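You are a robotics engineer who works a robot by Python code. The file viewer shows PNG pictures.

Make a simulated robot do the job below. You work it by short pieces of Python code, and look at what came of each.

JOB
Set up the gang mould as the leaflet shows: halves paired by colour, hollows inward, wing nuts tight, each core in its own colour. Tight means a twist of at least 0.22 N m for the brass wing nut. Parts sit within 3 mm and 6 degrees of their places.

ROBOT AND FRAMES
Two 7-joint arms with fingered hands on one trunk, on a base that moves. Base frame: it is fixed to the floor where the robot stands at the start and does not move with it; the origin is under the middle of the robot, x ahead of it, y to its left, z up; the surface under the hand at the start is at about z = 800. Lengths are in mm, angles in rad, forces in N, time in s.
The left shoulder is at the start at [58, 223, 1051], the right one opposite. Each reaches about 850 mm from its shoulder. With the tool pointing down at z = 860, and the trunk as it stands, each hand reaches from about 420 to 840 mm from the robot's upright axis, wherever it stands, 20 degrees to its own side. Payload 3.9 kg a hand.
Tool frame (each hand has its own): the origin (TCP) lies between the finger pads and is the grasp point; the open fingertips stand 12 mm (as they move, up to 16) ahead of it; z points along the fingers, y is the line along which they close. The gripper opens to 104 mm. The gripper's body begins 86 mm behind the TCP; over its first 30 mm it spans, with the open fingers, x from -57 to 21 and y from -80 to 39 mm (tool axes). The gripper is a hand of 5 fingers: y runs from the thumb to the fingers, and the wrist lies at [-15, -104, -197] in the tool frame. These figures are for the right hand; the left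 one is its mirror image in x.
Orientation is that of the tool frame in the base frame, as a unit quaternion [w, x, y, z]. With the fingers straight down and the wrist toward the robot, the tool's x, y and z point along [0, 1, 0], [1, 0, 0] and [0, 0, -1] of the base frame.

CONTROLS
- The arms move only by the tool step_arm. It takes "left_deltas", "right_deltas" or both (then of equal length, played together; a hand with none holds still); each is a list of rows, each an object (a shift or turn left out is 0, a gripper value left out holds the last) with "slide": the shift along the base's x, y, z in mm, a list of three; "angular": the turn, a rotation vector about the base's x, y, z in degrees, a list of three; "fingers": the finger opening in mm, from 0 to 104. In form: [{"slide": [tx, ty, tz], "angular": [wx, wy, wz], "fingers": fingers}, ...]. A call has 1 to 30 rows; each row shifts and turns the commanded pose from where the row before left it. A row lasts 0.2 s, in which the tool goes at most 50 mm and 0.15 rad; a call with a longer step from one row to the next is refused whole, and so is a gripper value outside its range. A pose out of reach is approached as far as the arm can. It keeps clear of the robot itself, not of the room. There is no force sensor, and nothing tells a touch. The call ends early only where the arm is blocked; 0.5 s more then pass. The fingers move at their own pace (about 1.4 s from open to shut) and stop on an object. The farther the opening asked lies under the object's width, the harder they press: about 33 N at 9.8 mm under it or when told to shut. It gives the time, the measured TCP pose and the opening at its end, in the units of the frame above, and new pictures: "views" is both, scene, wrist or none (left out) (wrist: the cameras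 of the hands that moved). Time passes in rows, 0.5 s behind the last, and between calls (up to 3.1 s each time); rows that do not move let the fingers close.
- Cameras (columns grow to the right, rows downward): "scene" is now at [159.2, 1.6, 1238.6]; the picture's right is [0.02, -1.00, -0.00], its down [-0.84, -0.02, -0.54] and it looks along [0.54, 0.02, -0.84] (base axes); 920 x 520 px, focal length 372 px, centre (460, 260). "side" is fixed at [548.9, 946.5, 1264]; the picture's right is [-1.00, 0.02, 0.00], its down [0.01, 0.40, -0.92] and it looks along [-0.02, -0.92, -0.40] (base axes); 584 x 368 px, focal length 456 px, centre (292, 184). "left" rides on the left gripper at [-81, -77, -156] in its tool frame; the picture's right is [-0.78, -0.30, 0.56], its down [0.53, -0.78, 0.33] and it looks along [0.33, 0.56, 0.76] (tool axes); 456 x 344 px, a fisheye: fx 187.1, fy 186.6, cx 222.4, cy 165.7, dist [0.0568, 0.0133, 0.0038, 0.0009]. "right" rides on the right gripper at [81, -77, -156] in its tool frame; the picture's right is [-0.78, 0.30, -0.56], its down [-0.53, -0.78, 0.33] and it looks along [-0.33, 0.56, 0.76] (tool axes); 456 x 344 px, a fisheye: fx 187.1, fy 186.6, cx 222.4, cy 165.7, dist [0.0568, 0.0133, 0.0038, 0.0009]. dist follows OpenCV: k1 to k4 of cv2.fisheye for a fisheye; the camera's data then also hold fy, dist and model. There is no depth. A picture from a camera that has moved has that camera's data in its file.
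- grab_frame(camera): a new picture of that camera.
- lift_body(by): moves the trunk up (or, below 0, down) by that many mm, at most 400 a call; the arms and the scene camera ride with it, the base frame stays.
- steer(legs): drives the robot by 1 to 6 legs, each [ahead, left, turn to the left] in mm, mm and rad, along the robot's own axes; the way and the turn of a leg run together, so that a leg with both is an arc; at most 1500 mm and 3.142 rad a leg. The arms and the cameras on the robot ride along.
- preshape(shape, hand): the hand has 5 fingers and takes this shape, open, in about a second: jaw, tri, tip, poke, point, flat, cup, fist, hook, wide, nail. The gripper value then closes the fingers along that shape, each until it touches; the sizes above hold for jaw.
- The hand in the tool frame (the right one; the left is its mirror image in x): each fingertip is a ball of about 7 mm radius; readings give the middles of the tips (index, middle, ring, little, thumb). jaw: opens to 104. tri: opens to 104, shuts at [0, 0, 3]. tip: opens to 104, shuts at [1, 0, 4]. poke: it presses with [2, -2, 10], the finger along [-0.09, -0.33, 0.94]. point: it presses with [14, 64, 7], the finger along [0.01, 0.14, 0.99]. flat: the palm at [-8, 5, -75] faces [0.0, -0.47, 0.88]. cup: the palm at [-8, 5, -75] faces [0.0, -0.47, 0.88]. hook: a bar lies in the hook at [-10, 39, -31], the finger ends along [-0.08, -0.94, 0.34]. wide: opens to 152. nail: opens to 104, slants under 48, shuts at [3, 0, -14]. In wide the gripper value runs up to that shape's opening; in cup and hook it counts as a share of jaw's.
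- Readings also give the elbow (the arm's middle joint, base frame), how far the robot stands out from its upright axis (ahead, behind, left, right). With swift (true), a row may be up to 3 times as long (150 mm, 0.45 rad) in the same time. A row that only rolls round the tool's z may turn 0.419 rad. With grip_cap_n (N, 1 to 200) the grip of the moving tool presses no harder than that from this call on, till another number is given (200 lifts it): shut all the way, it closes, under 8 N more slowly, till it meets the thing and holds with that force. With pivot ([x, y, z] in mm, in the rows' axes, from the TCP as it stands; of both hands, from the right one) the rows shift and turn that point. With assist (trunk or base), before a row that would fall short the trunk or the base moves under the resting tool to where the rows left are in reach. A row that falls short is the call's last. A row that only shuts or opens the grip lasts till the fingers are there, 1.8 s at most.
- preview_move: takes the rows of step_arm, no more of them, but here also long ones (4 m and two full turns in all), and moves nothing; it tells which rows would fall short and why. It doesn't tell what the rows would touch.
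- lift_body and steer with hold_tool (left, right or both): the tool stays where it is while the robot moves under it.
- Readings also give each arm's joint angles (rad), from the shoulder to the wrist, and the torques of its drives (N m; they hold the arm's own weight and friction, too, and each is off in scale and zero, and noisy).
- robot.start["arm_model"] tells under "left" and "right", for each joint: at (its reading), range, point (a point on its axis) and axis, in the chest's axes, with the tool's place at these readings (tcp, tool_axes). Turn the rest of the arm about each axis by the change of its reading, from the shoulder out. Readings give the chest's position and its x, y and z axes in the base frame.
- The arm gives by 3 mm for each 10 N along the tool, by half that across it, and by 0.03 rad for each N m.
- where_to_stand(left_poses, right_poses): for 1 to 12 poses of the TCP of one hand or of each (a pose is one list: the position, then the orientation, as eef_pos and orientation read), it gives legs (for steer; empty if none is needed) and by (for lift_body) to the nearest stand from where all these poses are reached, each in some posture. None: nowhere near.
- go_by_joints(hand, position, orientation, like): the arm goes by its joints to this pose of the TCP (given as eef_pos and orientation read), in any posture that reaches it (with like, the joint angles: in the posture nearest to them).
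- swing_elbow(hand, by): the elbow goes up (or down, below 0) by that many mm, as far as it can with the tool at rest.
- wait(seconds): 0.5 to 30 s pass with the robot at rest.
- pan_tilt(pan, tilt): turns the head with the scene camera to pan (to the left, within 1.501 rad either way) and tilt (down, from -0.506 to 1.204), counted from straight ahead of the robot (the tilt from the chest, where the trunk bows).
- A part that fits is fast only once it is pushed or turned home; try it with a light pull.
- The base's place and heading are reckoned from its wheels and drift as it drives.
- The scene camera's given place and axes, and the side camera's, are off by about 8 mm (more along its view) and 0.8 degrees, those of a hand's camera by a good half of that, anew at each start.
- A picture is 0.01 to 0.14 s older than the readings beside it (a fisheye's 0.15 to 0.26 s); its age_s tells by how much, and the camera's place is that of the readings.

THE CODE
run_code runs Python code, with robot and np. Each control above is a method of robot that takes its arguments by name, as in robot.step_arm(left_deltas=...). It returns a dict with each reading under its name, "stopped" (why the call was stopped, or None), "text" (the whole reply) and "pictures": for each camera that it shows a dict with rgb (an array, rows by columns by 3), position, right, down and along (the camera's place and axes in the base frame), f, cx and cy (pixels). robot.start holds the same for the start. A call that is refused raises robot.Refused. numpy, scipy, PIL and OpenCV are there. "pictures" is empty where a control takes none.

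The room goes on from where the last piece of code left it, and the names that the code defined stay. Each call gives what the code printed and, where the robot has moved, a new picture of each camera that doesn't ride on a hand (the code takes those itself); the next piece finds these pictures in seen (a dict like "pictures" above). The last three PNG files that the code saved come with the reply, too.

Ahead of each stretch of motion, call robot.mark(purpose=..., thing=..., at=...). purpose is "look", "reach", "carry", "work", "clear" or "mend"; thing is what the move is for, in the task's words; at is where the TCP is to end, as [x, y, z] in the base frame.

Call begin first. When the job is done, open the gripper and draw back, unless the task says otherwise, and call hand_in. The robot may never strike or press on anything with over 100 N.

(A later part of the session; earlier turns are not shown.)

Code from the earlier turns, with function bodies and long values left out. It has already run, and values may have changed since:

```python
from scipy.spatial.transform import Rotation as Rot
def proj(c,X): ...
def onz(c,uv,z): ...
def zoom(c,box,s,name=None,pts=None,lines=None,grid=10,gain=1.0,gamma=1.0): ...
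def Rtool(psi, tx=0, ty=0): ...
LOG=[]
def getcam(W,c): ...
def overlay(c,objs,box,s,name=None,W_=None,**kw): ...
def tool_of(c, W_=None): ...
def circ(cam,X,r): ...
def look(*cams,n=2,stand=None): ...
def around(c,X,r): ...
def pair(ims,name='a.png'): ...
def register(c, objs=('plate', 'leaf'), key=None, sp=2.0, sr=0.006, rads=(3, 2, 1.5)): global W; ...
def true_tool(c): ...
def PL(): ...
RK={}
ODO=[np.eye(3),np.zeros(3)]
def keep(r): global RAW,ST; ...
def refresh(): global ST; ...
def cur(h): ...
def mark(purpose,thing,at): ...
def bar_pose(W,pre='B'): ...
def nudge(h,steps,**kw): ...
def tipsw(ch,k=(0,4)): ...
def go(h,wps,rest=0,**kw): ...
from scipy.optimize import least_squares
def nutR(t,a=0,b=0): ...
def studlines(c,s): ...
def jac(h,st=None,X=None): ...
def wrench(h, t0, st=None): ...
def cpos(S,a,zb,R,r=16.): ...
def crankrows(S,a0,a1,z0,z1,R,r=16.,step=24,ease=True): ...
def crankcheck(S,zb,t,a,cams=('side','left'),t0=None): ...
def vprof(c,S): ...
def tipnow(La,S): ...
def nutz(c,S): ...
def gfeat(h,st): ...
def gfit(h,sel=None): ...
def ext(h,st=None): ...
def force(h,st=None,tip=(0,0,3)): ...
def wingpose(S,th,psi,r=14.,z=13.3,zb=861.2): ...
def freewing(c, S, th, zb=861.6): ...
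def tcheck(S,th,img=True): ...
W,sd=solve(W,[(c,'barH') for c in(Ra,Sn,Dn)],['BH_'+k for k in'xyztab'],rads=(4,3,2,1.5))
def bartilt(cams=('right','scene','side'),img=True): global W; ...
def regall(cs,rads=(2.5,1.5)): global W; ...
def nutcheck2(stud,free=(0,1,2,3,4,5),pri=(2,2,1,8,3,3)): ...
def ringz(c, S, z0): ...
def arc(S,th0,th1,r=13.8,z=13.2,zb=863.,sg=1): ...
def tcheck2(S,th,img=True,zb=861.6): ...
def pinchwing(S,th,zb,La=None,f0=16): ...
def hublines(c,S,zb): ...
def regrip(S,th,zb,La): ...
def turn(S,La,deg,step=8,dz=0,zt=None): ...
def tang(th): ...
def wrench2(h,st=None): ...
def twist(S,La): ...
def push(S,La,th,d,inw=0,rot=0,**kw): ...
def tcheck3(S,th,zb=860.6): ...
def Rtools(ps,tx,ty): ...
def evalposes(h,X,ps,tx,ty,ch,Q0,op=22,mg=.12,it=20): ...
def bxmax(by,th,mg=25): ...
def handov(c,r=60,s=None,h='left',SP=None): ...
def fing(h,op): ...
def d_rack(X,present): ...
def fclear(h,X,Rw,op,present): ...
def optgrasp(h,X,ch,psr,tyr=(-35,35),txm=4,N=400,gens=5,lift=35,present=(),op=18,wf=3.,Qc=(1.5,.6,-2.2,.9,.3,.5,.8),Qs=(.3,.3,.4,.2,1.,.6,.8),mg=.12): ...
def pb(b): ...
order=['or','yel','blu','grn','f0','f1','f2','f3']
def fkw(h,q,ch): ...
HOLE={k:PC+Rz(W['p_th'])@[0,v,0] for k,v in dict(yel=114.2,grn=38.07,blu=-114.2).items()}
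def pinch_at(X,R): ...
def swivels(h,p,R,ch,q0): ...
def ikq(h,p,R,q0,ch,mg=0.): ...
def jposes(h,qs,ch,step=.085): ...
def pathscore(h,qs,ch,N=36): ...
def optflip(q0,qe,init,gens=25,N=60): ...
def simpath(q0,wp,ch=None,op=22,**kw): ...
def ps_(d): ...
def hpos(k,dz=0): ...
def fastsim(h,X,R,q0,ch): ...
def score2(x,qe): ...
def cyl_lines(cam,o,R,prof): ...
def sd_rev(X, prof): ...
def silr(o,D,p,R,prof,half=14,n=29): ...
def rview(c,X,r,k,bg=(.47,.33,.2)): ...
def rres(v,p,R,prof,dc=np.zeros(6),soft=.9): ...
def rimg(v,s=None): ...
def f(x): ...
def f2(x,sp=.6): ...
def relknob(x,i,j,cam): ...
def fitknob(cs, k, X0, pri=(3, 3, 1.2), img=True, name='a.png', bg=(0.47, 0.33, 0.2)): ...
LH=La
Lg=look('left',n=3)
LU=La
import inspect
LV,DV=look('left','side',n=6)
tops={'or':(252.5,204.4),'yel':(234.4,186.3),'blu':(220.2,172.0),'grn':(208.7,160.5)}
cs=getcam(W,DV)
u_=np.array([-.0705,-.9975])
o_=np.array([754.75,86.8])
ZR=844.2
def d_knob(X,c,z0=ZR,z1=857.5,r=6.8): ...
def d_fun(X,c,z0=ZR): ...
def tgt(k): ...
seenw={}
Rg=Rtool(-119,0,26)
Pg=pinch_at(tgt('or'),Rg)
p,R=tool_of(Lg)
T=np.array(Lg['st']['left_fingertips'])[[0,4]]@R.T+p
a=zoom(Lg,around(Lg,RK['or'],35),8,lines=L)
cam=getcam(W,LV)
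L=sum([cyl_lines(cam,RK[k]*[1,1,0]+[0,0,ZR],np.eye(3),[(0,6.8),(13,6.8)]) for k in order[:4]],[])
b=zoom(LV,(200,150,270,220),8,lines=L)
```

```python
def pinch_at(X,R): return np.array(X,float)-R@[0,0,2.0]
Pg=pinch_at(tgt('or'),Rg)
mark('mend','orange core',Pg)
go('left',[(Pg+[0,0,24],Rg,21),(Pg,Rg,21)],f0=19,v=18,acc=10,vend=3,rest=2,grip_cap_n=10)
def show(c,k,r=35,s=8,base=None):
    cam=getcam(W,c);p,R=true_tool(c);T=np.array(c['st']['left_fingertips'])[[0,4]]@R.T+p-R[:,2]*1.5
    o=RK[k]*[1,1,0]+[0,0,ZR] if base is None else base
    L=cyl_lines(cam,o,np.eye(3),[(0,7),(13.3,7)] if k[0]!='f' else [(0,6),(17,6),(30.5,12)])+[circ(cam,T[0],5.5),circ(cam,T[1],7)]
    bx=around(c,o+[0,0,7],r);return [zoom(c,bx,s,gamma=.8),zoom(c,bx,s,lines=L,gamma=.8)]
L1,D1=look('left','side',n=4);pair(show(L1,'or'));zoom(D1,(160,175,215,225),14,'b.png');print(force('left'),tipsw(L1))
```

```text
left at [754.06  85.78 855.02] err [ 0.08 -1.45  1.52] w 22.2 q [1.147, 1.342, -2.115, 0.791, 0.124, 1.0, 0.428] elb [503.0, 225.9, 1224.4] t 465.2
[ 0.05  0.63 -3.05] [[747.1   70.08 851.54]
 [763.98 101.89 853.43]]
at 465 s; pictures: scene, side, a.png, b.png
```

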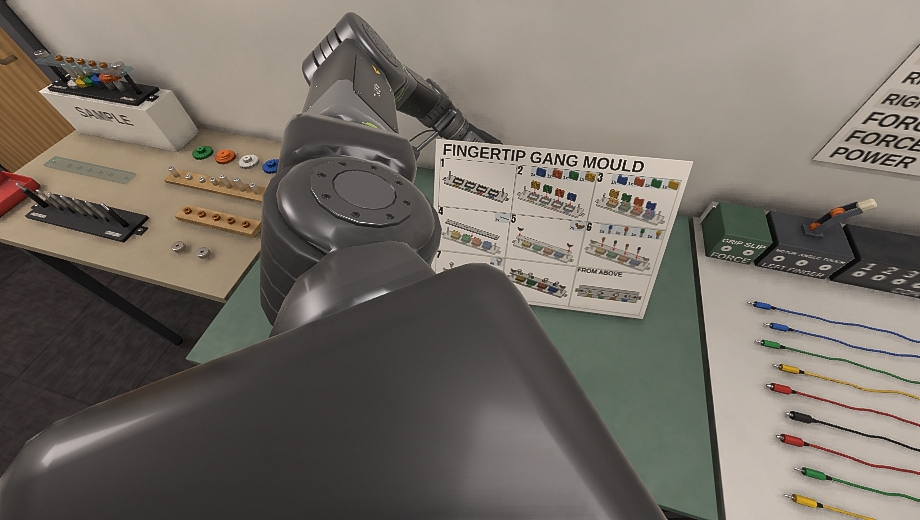

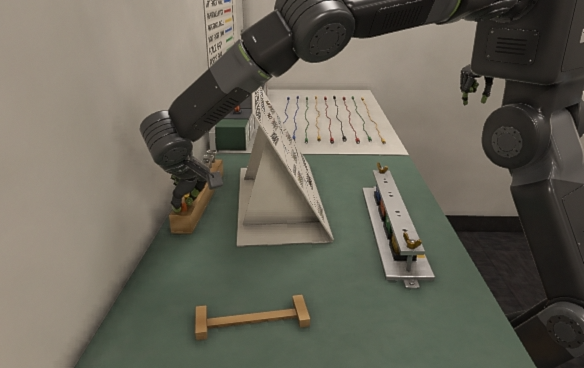

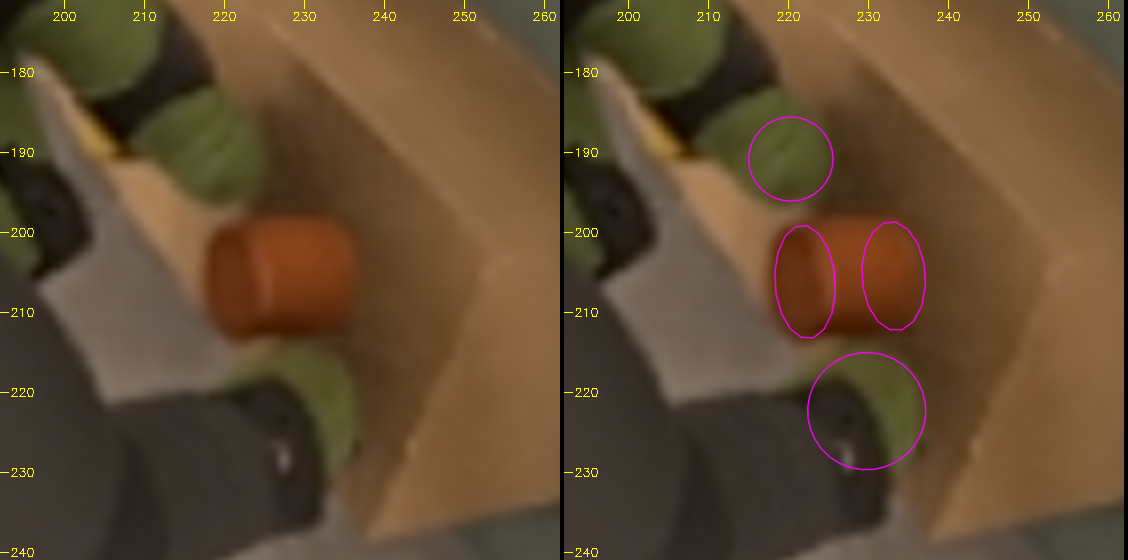

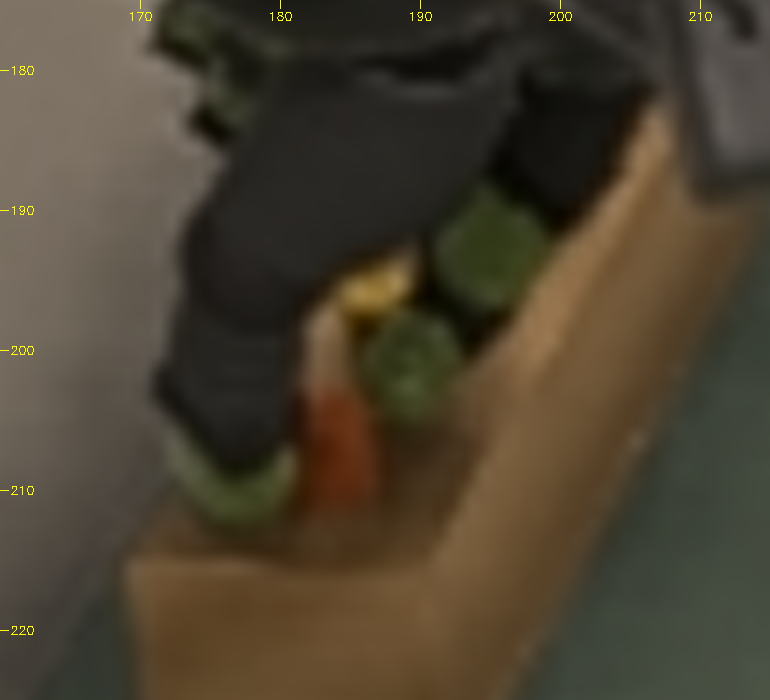

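```python
r=keep(robot.step_arm(left_deltas=[{'slide':[float(a) for a in ODO[0].T@np.array([0,1.0,-2.6])],'fingers':18.},{'slide':[0.,0.,0.]},{'slide':[0.,0.,0.]}]))
print(cur('left')[0],force('left'),ST['left_width'])
L2,D2=look('left','side',n=4);pair(show(L2,'or'));zoom(D2,(160,175,215,225),14,'b.png');print(tipsw(L2))
```

```text
[752.76  85.3  855.32] [ 1.01  0.99 -6.4 ] 18.8
[[747.39  75.01 852.92]
 [760.67  96.82 854.39]]
at 466 s; pictures: scene, side, a.png, b.png
```

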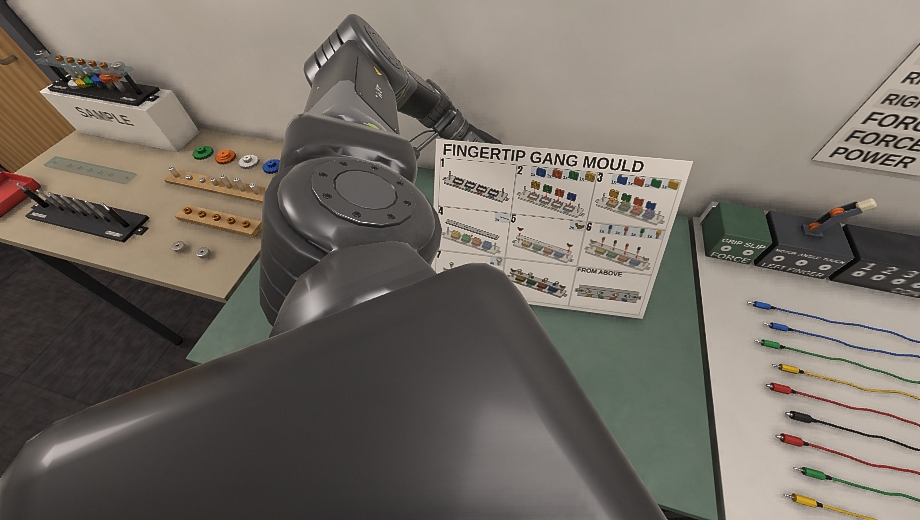

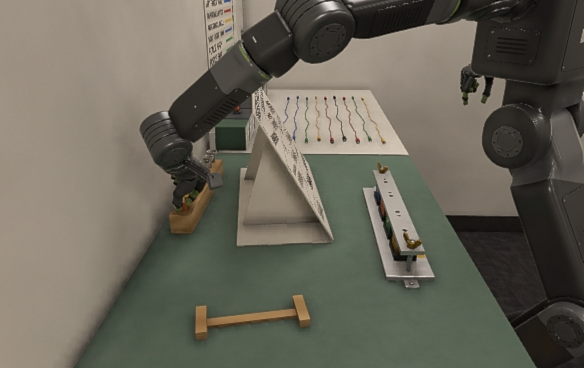

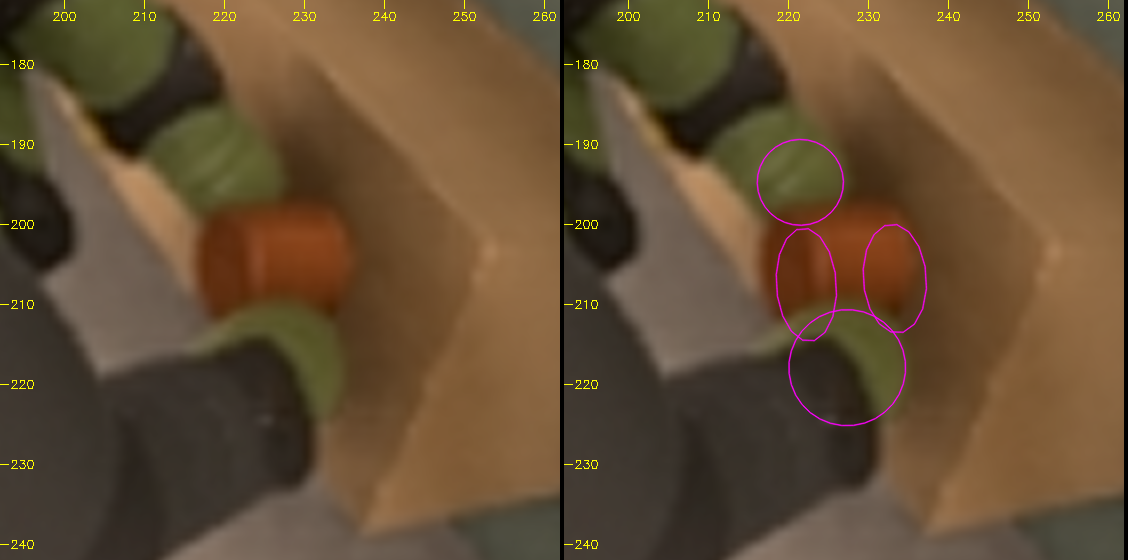

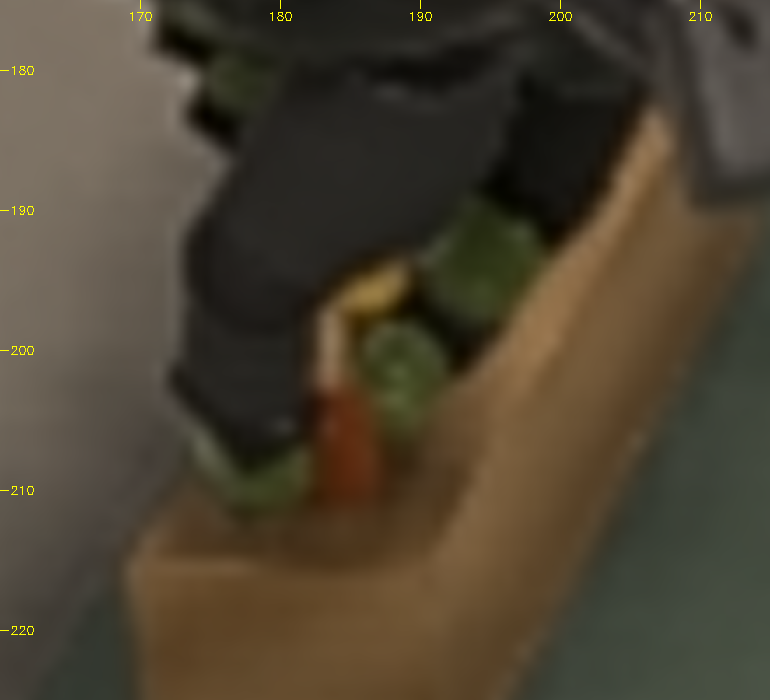

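```python
print('free',force('left',LV['st']),force('left',LU['st']),force('left',LH['st']),force('left',Lg['st']))
print(ST['left_fingertips'],ST['left_width'])
nudge('left',[(0,0,3.2),(0,0,0)])
print(cur('left')[0],force('left'),ST['left_width'],ST['left_fingertips'][0],ST['left_fingertips'][4])
L3,D3=look('left','side',n=4);pair(show(L3,'or'));zoom(D3,(160,175,215,225),14,'b.png');print(tipsw(L3))
```

```text
free [ 0.17  0.73 -0.13] [ 0.17  0.73 -0.13] [0.17 0.61 0.58] [0.39 0.93 0.69]
[[-0.9, 11.6, 2.3], [7.8, -1.8, -53.7], [24.8, -6.6, -61.9], [36.4, -6.6, -66.4], [0.9, -13.9, 1.4]] 18.8
[754.27  87.62 854.35] [-0.32  0.99 -1.92] 19.6 [-1.4, 13.7, 3.1] [0.5, -16.0, 1.6]
[[747.81  75.52 851.02]
 [762.94 101.12 853.06]]
at 467 s; pictures: scene, side, a.png, b.png
```

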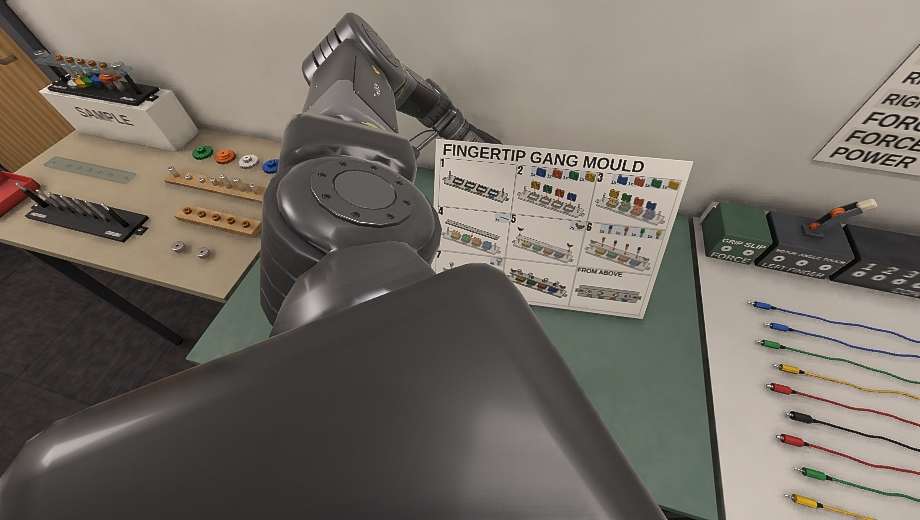

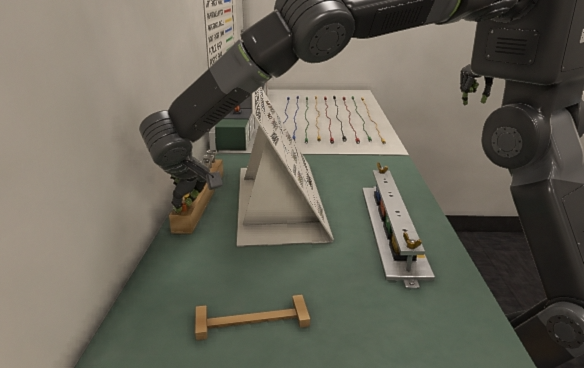

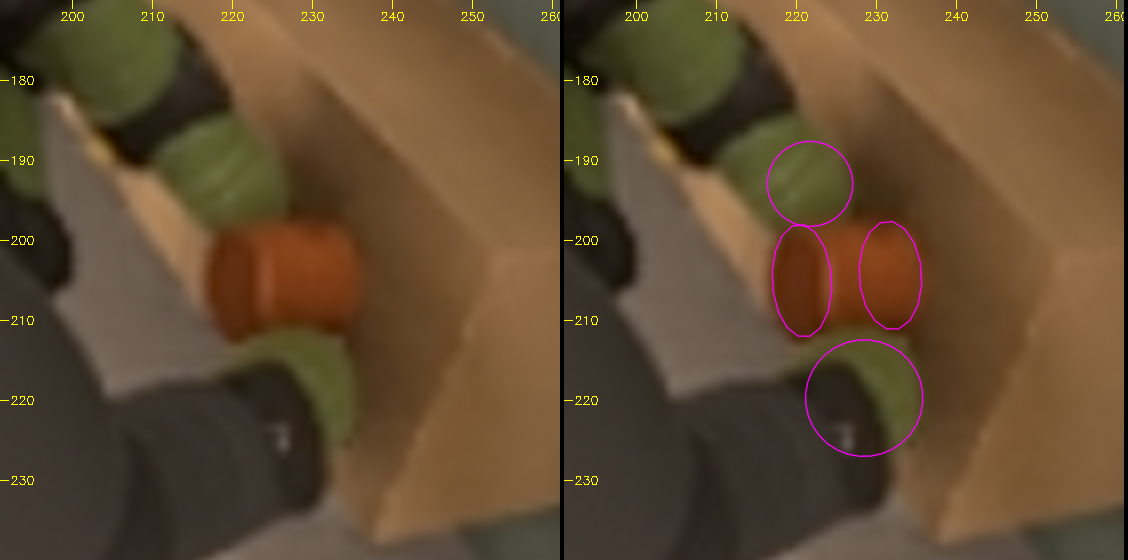

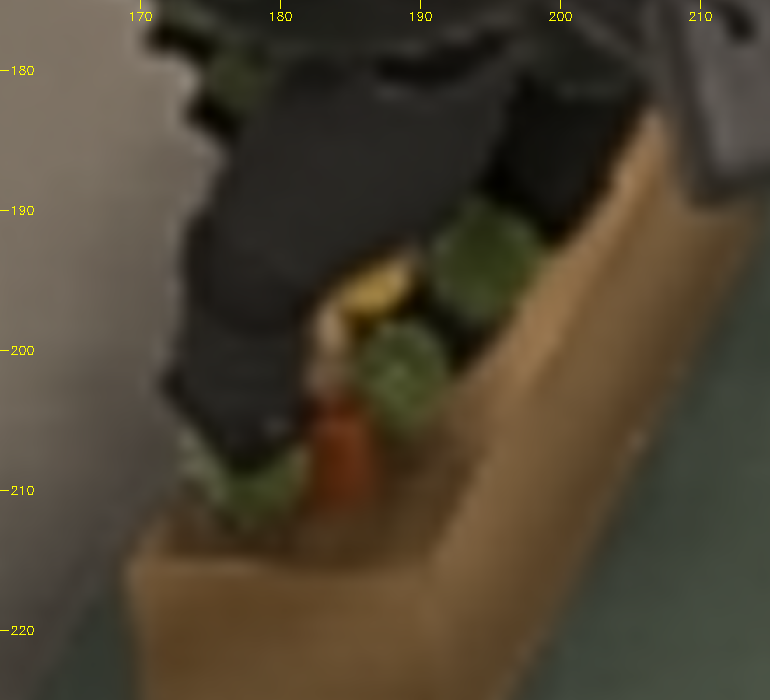

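```python
r=keep(robot.step_arm(left_deltas=[{'fingers':0.},{'slide':[0.,0.,0.]}],grip_cap_n=8))
print(cur('left')[0],force('left'),ST['left_width'],ST['left_fingertips'][0],ST['left_fingertips'][4],ST['time_s'])
L4,D4=look('left','side',n=4);pair(show(L4,'or'));zoom(D4,(160,175,215,225),14,'b.png');print(tipsw(L4))
```

```text
[753.6   87.57 854.91] [ 0.2   1.36 -2.27] 13.0 [-0.8, 11.4, 4.3] [-0.6, -14.8, 1.7] 468.0
[[749.17  76.97 850.77]
 [760.87 100.45 853.02]]
at 468 s; pictures: scene, side, a.png, b.png
```

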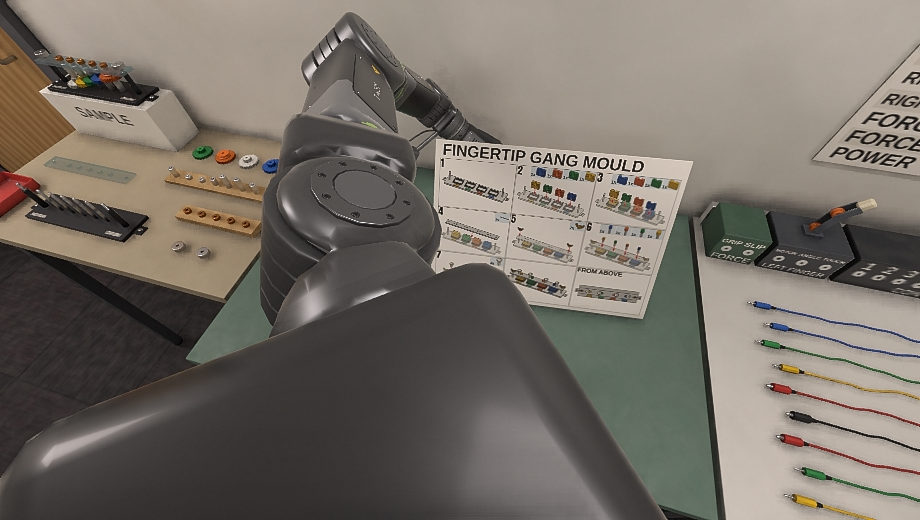

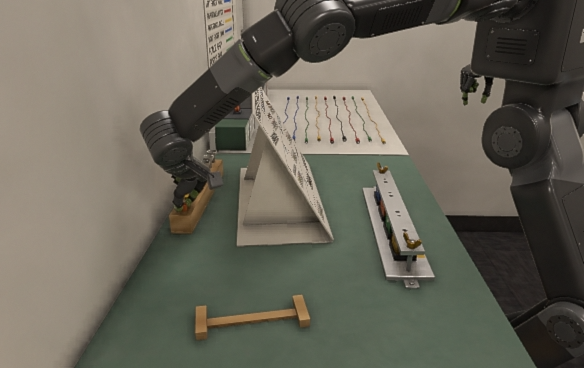

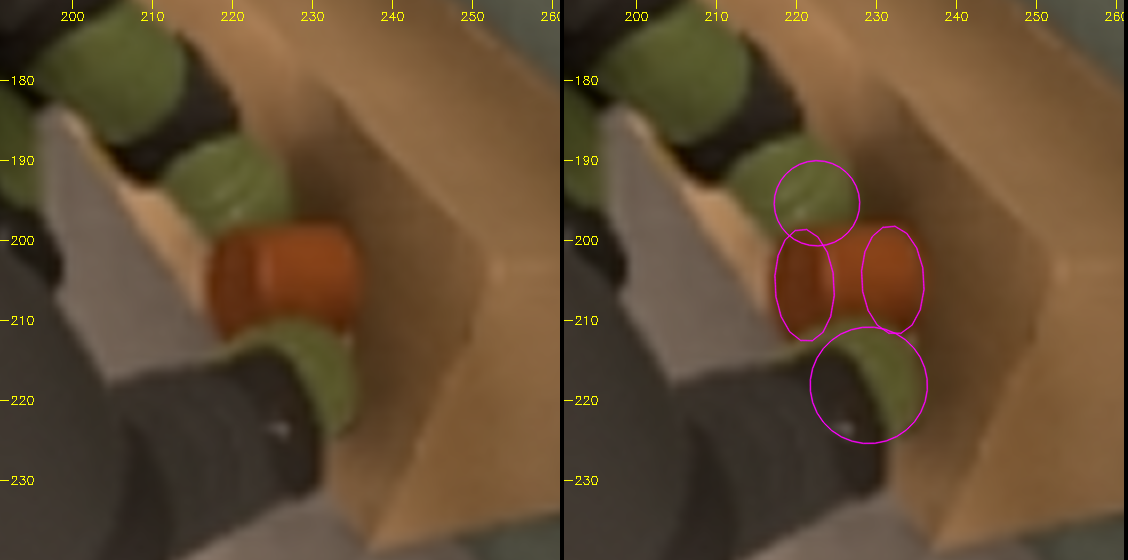

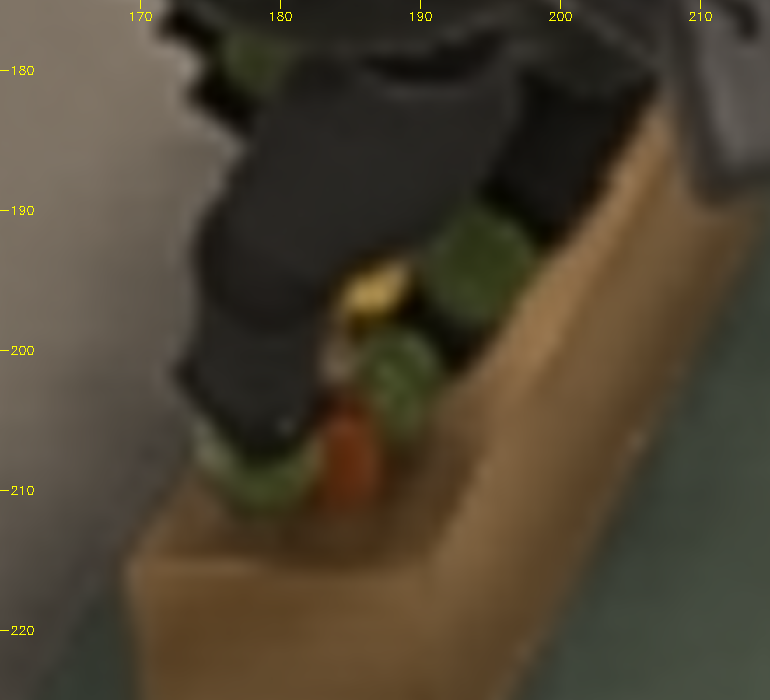

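```python
mark('carry','orange core',hpos('or'))
p0,R0=cur('left')
go('left',[(p0+[0,0,50],R0)],base=(p0,R0),v=13,acc=6,vend=5,rest=1)
print(force('left'),ST['left_fingertips'][0],ST['left_fingertips'][4])
L5,D5=look('left','side',n=6);zoom(L5,(195,170,285,240),11,'a.png',gamma=.8);zoom(D5,(160,160,215,225),14,'b.png')
```

```text
left at [754.04  88.5  901.76] err [ 0.44  0.93 -3.15] w 12.3 q [1.339, 1.471, -2.087, 0.939, -0.143, 0.981, 0.6] elb [487.3, 255.4, 1250.3] t 469.5
[0.02 0.9  0.72] [-0.8, 11.4, 4.3] [-0.4, -14.7, 2.6]
at 470 s; pictures: scene, side, a.png, b.png
```

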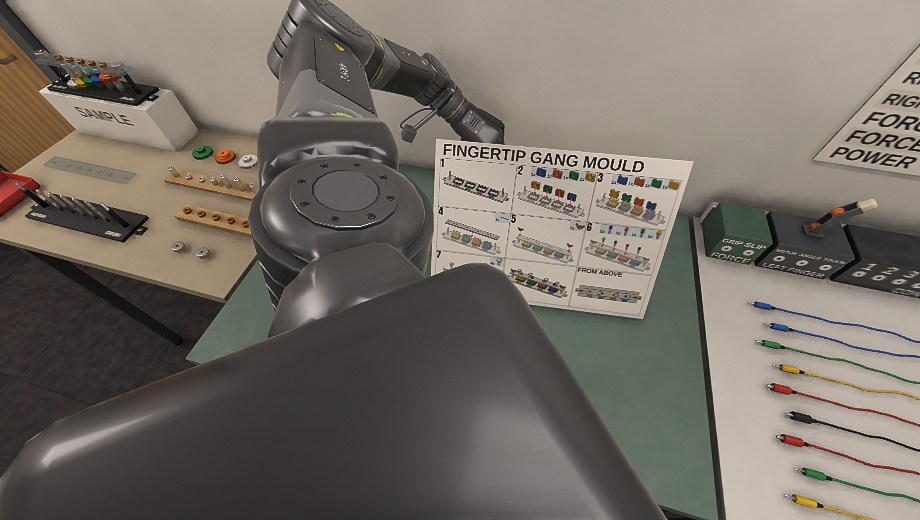

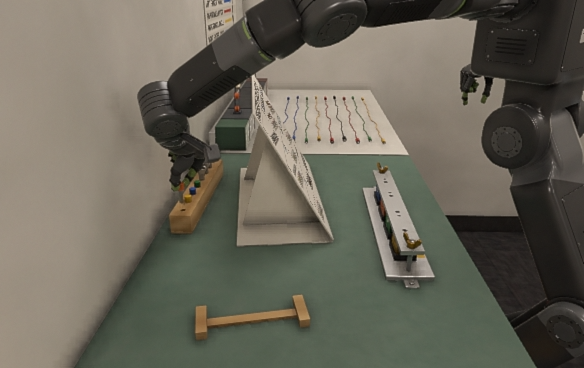

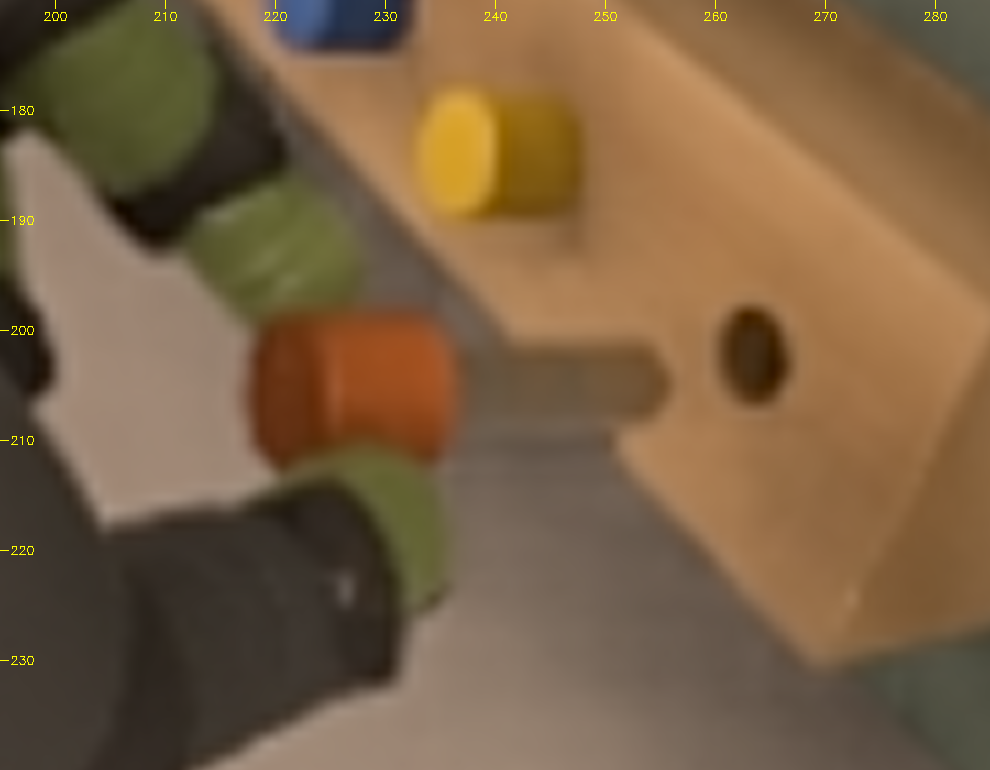

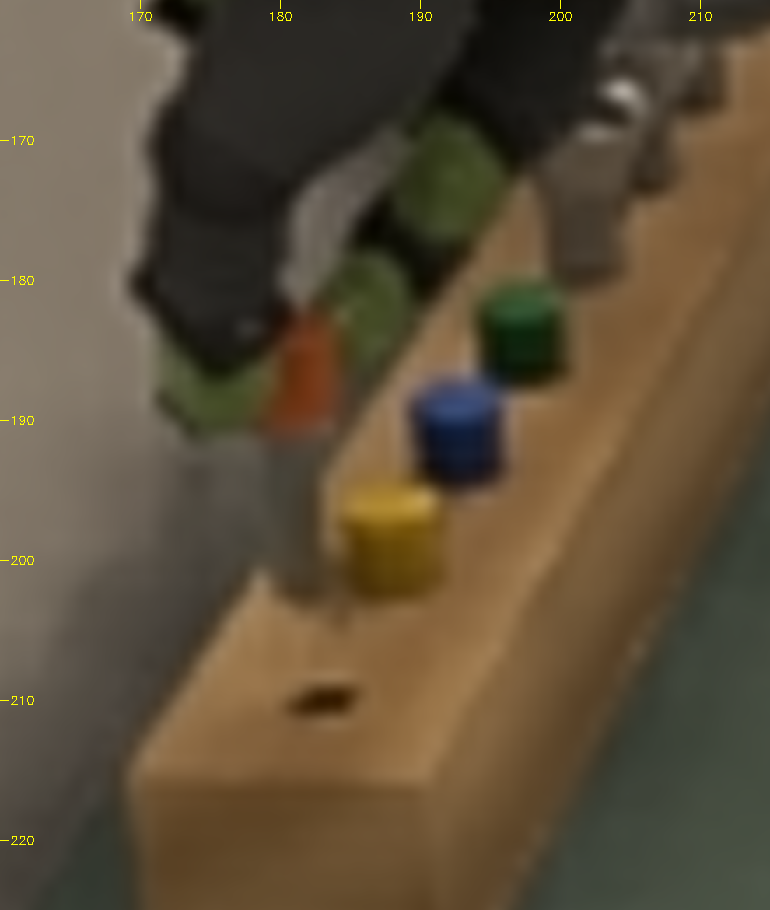

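```python
PINL=32.
def core_lines(cam,o,R,pr=4.3,L=None):
    L=L or PINL
    return cyl_lines(cam,o,R,[(0,7),(13.5,7),(-L/2,pr),(-L+pr,pr)])+[circ(cam,o-R[:,2]*(L-pr),pr)]
p4,R4=tool_of(L3);p4=(p4+tool_of(L4)[0])/2
HELD=dict(o=R4.T@(RK['or']*[1,1,0]+[0,0,ZR]-p4),R=R4.T.copy());print(HELD['o'])
def held(c): p,R=true_tool(c);return p+R@HELD['o'],R@HELD['R']
o,Rc=held(L5);print(o,Rc[:,2])
SOFF=np.array([3.5,-6,0])
a=zoom(L5,(205,180,275,230),10,lines=core_lines(getcam(W,L5),o,Rc)+cyl_lines(getcam(W,L5),RK['or']*[1,1,0]+[0,0,ZR],np.eye(3),[(0,5)]),gamma=.8)
b=zoom(D5,(165,172,200,218),11,lines=core_lines(getcam(W,D5),o+SOFF,Rc)+cyl_lines(getcam(W,D5),RK['or']*[1,1,0]+[0,0,ZR]+SOFF,np.eye(3),[(0,5)]));pair([a,b])
q0=np.array(ST['left_joint angles'])
def back(k,ps=-180,ty=26,dz=45,pr=-119):
    R=lambda s:Rtool(s,0,ty);H=HOLE[k]+[0,0,10.5]
    return [((735,135,915),R(pr)),((680,262,928),R(pr-6)),((500,262,940),R((pr+ps)/2-5)),(H+[12,18,dz+22],R(ps)),(H+[0,0,dz],R(ps))]
for ps in(-165,-175,-185,-195):
    d=simpath(q0,back('or',ps),op=13);print(ps,ps_(d),d['elb'])
    d2=simpath(d['q'],[(HOLE['or']+[0,0,10.5],Rtool(ps,0,26))],op=13);print('   in',ps_(d2))
```

```text
[-3.64  0.26  9.84]
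[754.83  87.73 891.33] [ 0. -0.  1.]
-165 n 20 err 0.0 arm 70 leaf 58 wall 37 self 176 margin 0.12(j4) q [ 0.88  1.92 -1.93  2.39 -0.96  0.47  0.61] [ 402.59  352.43 1328.65]
   in n 3 err 0.0 arm 131 leaf 116 wall 366 self 198 margin 0.16(j4) q [ 0.91  1.78 -2.07  2.28 -0.88  0.37  0.49]
-175 n 21 err 0.0 arm 70 leaf 60 wall 37 self 179 margin 0.15(j4) q [ 0.92  1.88 -1.89  2.36 -1.03  0.63  0.61] [ 410.66  347.81 1318.48]
   in n 3 err 0.0 arm 117 leaf 104 wall 350 self 199 margin 0.20(j4) q [ 0.91  1.75 -2.    2.25 -0.99  0.51  0.52]
-185 n 22 err 0.0 arm 70 leaf 59 wall 37 self 181 margin 0.18(j4) q [ 0.95  1.83 -1.86  2.33 -1.08  0.77  0.59] [ 420.86  340.62 1307.25]
   in n 3 err 0.0 arm 107 leaf 94 wall 336 self 201 margin 0.22(j4) q [ 0.92  1.71 -1.95  2.22 -1.06  0.66  0.51]
-195 n 22 err 0.0 arm 70 leaf 60 wall 37 self 184 margin 0.21(j4) q [ 0.99  1.78 -1.83  2.3  -1.12  0.91  0.56] [ 432.5   330.82 1295.7 ]
   in n 3 err 0.0 arm 99 leaf 74 wall 325 self 202 margin 0.25(j4) q [ 0.94  1.66 -1.91  2.2  -1.13  0.79  0.5 ]
at 470 s; pictures: a.png
```

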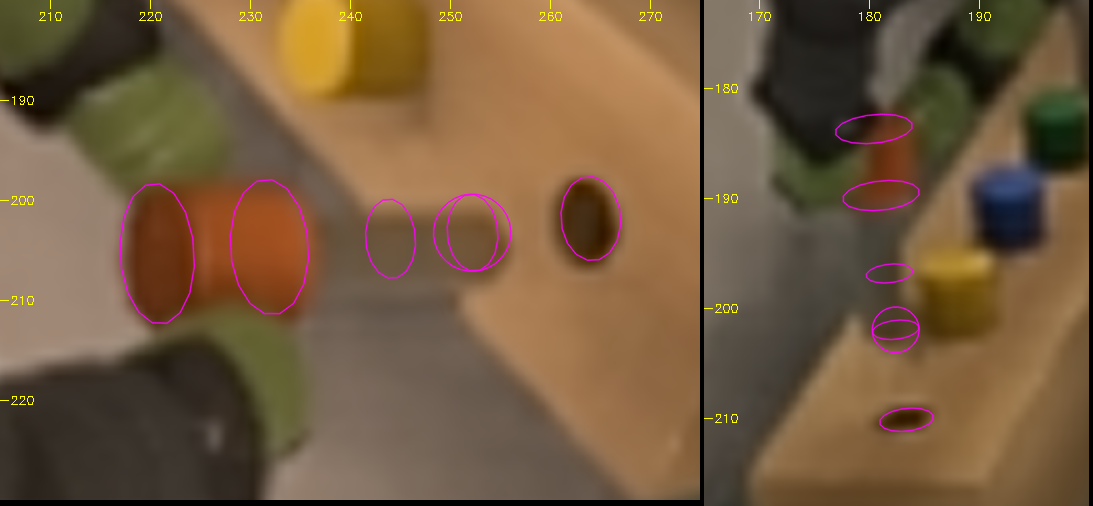

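```python
def edgefit(c,k,o,Rc,soff=0,name=None):
    pass
def fitcore(cL,cD,uvL_tip,uvL_top,uvD_tip=None,soff=SOFF,sx=.06,pri=.7):
    global HELD
    o,Rc=held(cL);piv=o+Rc[:,2]*8
    def pose(x):
        R=Rot.from_rotvec([x[3],x[4],0]).as_matrix();return piv+R@(o-piv)+x[:3],R@Rc
    def f(x):
        o2,R2=pose(x);tip=o2-R2[:,2]*(PINL+x[5]-4.3);r=[(proj(getcam(W,cL),tip)[0]-uvL_tip)/.35,(proj(getcam(W,cL),o2+R2[:,2]*13.5)[0]-uvL_top)/.35,x[:3]/pri,x[3:5]/sx,[x[5]/1.]]
        if uvD_tip is not None:r.append((proj(getcam(W,cD),tip+soff)[0]-uvD_tip)/[.4,.6])
        return np.concatenate(r)
    s=least_squares(f,np.zeros(6));o2,R2=pose(s.x);p,R=true_tool(cL);print('shift',s.x[:3],'tilt',np.degrees(s.x[3:5]),'dL',s.x[5],'res',s.fun.round(1))
    HELD=dict(o=R.T@(o2-p),R=R.T@R2);return o2,R2
H0=dict(HELD)
o,Rc=fitcore(L5,D5,(252.0,205.0),(221.3,205.7),(181.4,201.6));print(o,Rc[:,2])
a=zoom(L5,(205,180,275,230),10,lines=core_lines(getcam(W,L5),o,Rc),gamma=.8)
b=zoom(D5,(165,172,200,218),11,lines=core_lines(getcam(W,D5),o+SOFF,Rc));pair([a,b])
def level(R):
    a=R@HELD['R'][:,2];v=np.cross(a,[0,0,1.]);return Rot.from_rotvec(v*np.arcsin(np.linalg.norm(v))/max(np.linalg.norm(v),1e-9)).as_matrix()@R
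def over(k,R,dz): return HOLE[k]+[0,0,dz]-R@HELD['o']
b,Rb=bar_pose(W,'B');print([(b+Rb@[s,0,0]).round(2) for s in(-114.2,-38.07,38.07,114.2)])
```

```text
shift [ 0.27  0.56 -0.37] tilt [ 0.11 -2.59] dL -0.3614809961565515 res [-0.1 -0.2 -0.5 -0.2  0.4  0.8 -0.5  0.  -0.8 -0.4  0.   0.8]
[755.46  88.31 890.96] [-0.04 -0.    1.  ]
[array([325.34, 207.92, 860.55]), array([321.1, 131.9, 860.6]), array([316.86,  55.88, 860.65]), array([312.62, -20.13, 860.7 ])]
at 470 s; pictures: a.png
```

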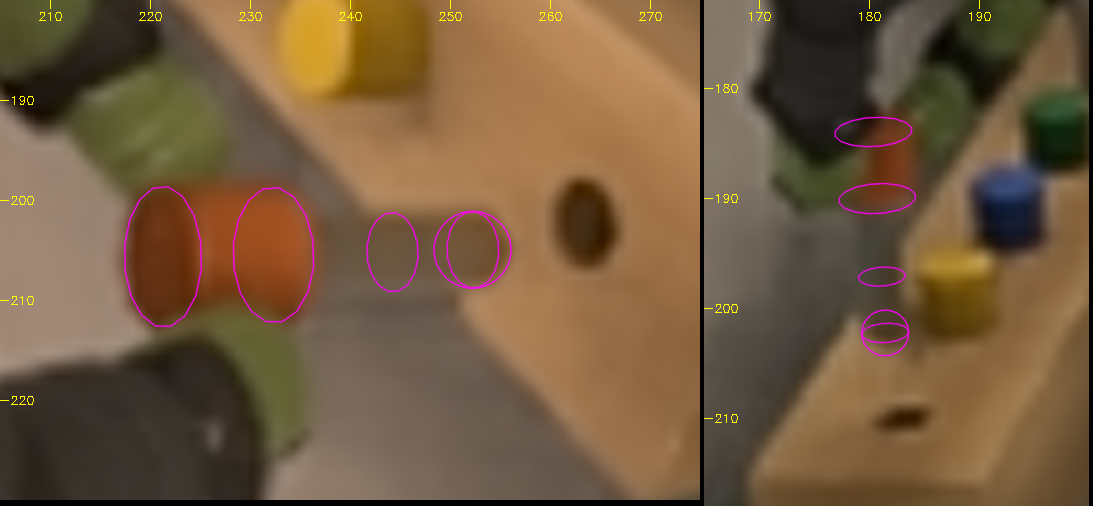

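```python
PINL=31.7
for k,s in zip(('yel','grn','or','blu','f0','f1','f2','f3'),(-114.2,-38.07,38.07,114.2,-131.4,-55.27,55.27,131.4)):HOLE[k]=b+Rb@[s,0,0] if False else bar_pose(W,'B')[0]+bar_pose(W,'B')[1]@[s,0,0]
print(HOLE)
def back(k,Rm,P,pr=-119,ps=-190,ty=26):
    R=lambda s:Rtool(s,0,ty)
    return [((735,135,915),R(pr)),((680,262,928),R(pr-6)),((500,262,942),R((pr+ps)/2-5)),(P+[12,18,22],Rm),(P,Rm)]
Rm=level(Rtool(-190,0,26));Pm=over('or',Rm,PINL+10)
wp=back('or',Rm,Pm);print(Pm,ps_(simpath(q0,wp,op=13)))
mark('carry','orange core',over('or',Rm,0))
go('left',wp,v=40,rest=2)
L6,D6=look('left','side',n=6)
o,Rc=held(L6);print(o,Rc[:,2],force('left'))
overlay(L6,[PL(),'bar','leaf'],(0,0,456,344),2.4,'a.png',lines=core_lines(getcam(W,L6),o,Rc),grid=20)
zoom(D6,around(D6,HOLE['or']+[0,0,22],30),13,'b.png',lines=core_lines(getcam(W,D6),o,Rc))
```

```text
{'yel': array([325.34, 207.92, 860.55]), 'grn': array([321.1, 131.9, 860.6]), 'blu': array([312.62, -20.13, 860.7 ]), 'or': array([316.86,  55.88, 860.65]), 'f0': array([326.29, 225.09, 860.54]), 'f1': array([322.05, 149.08, 860.59]), 'f2': array([315.9 ,  38.71, 860.66]), 'f3': array([311.66, -37.3 , 860.71])}
[316.78  56.87 913.19] n 22 err 0.0 arm 70 leaf 59 wall 37 self 183 margin 0.21(j4) q [ 0.96  1.78 -1.83  2.3  -1.1   0.87  0.62]
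left at [317.03  55.57 916.48] err [ 0.25 -1.3   3.29] w 13.0 q [0.942, 1.799, -1.799, 2.316, -1.091, 0.869, 0.609] elb [429.5, 328.2, 1298.7] t 475.1
[317.16  54.5  905.64] [-0.    0.01  1.  ] [1.49 0.4  0.5 ]
at 475 s; pictures: scene, side, a.png, b.png
```

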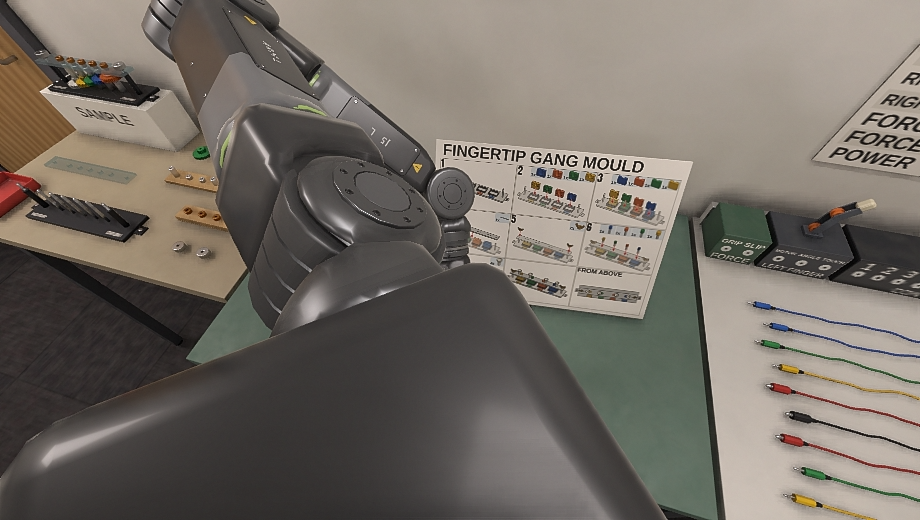

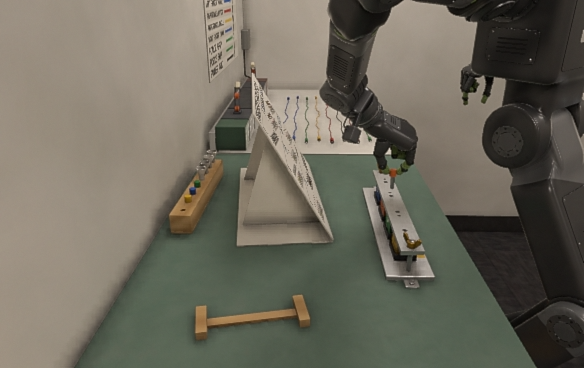

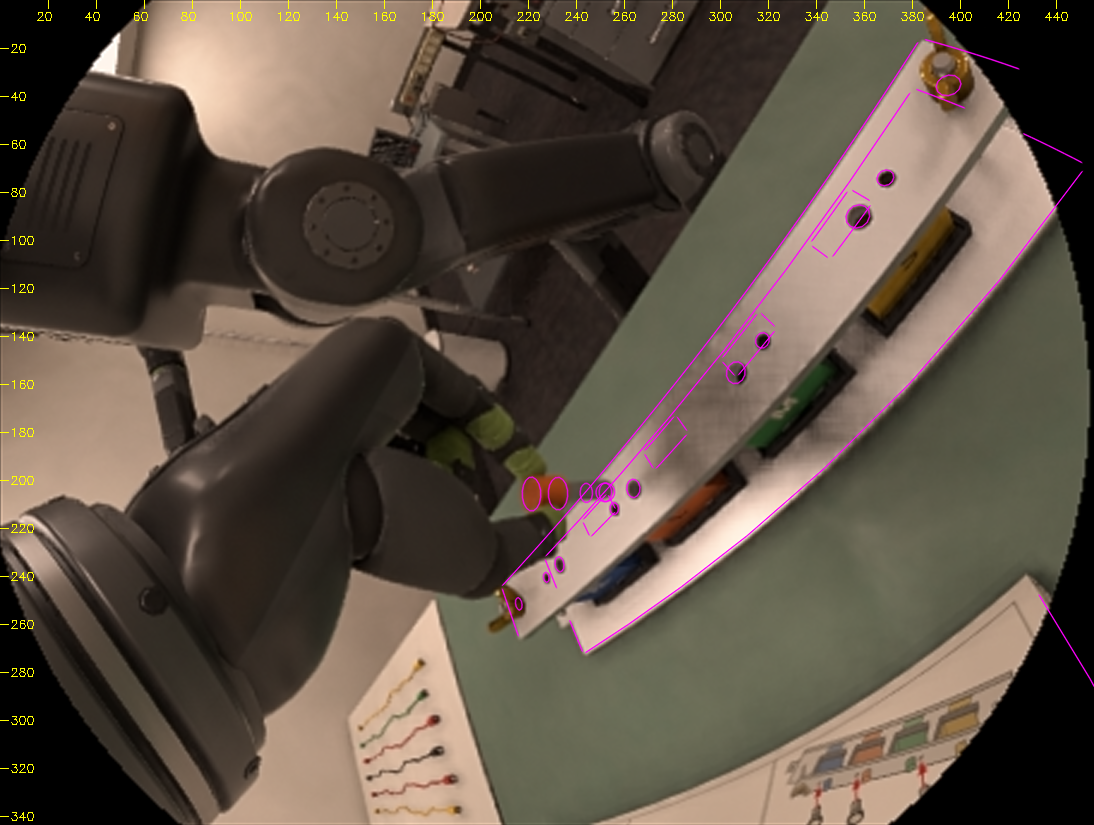

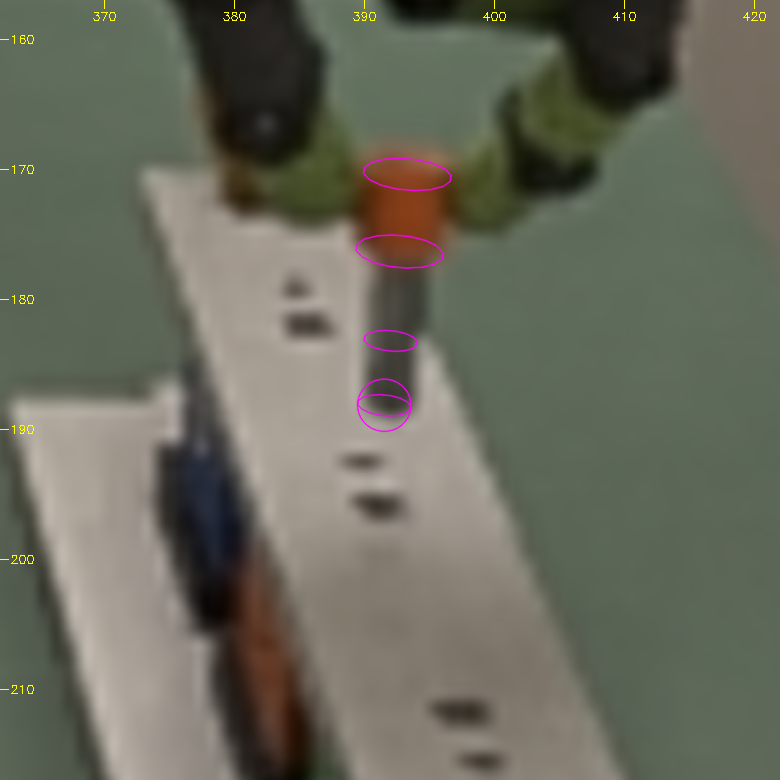

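```python
def holes_ring(cam):
    return sum([cyl_lines(cam,HOLE[k],np.eye(3),[(0,4.4 if k[0]!='f' else 3.0)]) for k in order],[])
register(L6,objs=('bar',),sp=1.5,sr=.004)
o,Rc=held(L6);tip=o-Rc[:,2]*PINL;print('base',o,'tip',tip,'hole',HOLE['or'],Rc[:,2])
cam=getcam(W,L6)
a=zoom(L6,(210,185,280,240),14,'a.png',gamma=.8)
b=zoom(L6,(210,185,280,240),14,'b.png',lines=core_lines(cam,o,Rc)+holes_ring(cam),gamma=.8)
c=zoom(D6,(378,163,408,203),20,'c.png',lines=core_lines(getcam(W,D6),o,Rc)+holes_ring(getcam(W,D6)))
```

```text
L431/bar:232:0.09
L431 shift [-0.74 -0.06  0.38] rot [ 0.    0.06 -0.07]
base [316.15  54.58 906.11] tip [316.26  54.36 874.41] hole [316.86  55.88 860.65] [-0.    0.01  1.  ]
at 475 s; pictures: a.png, b.png, c.png
```

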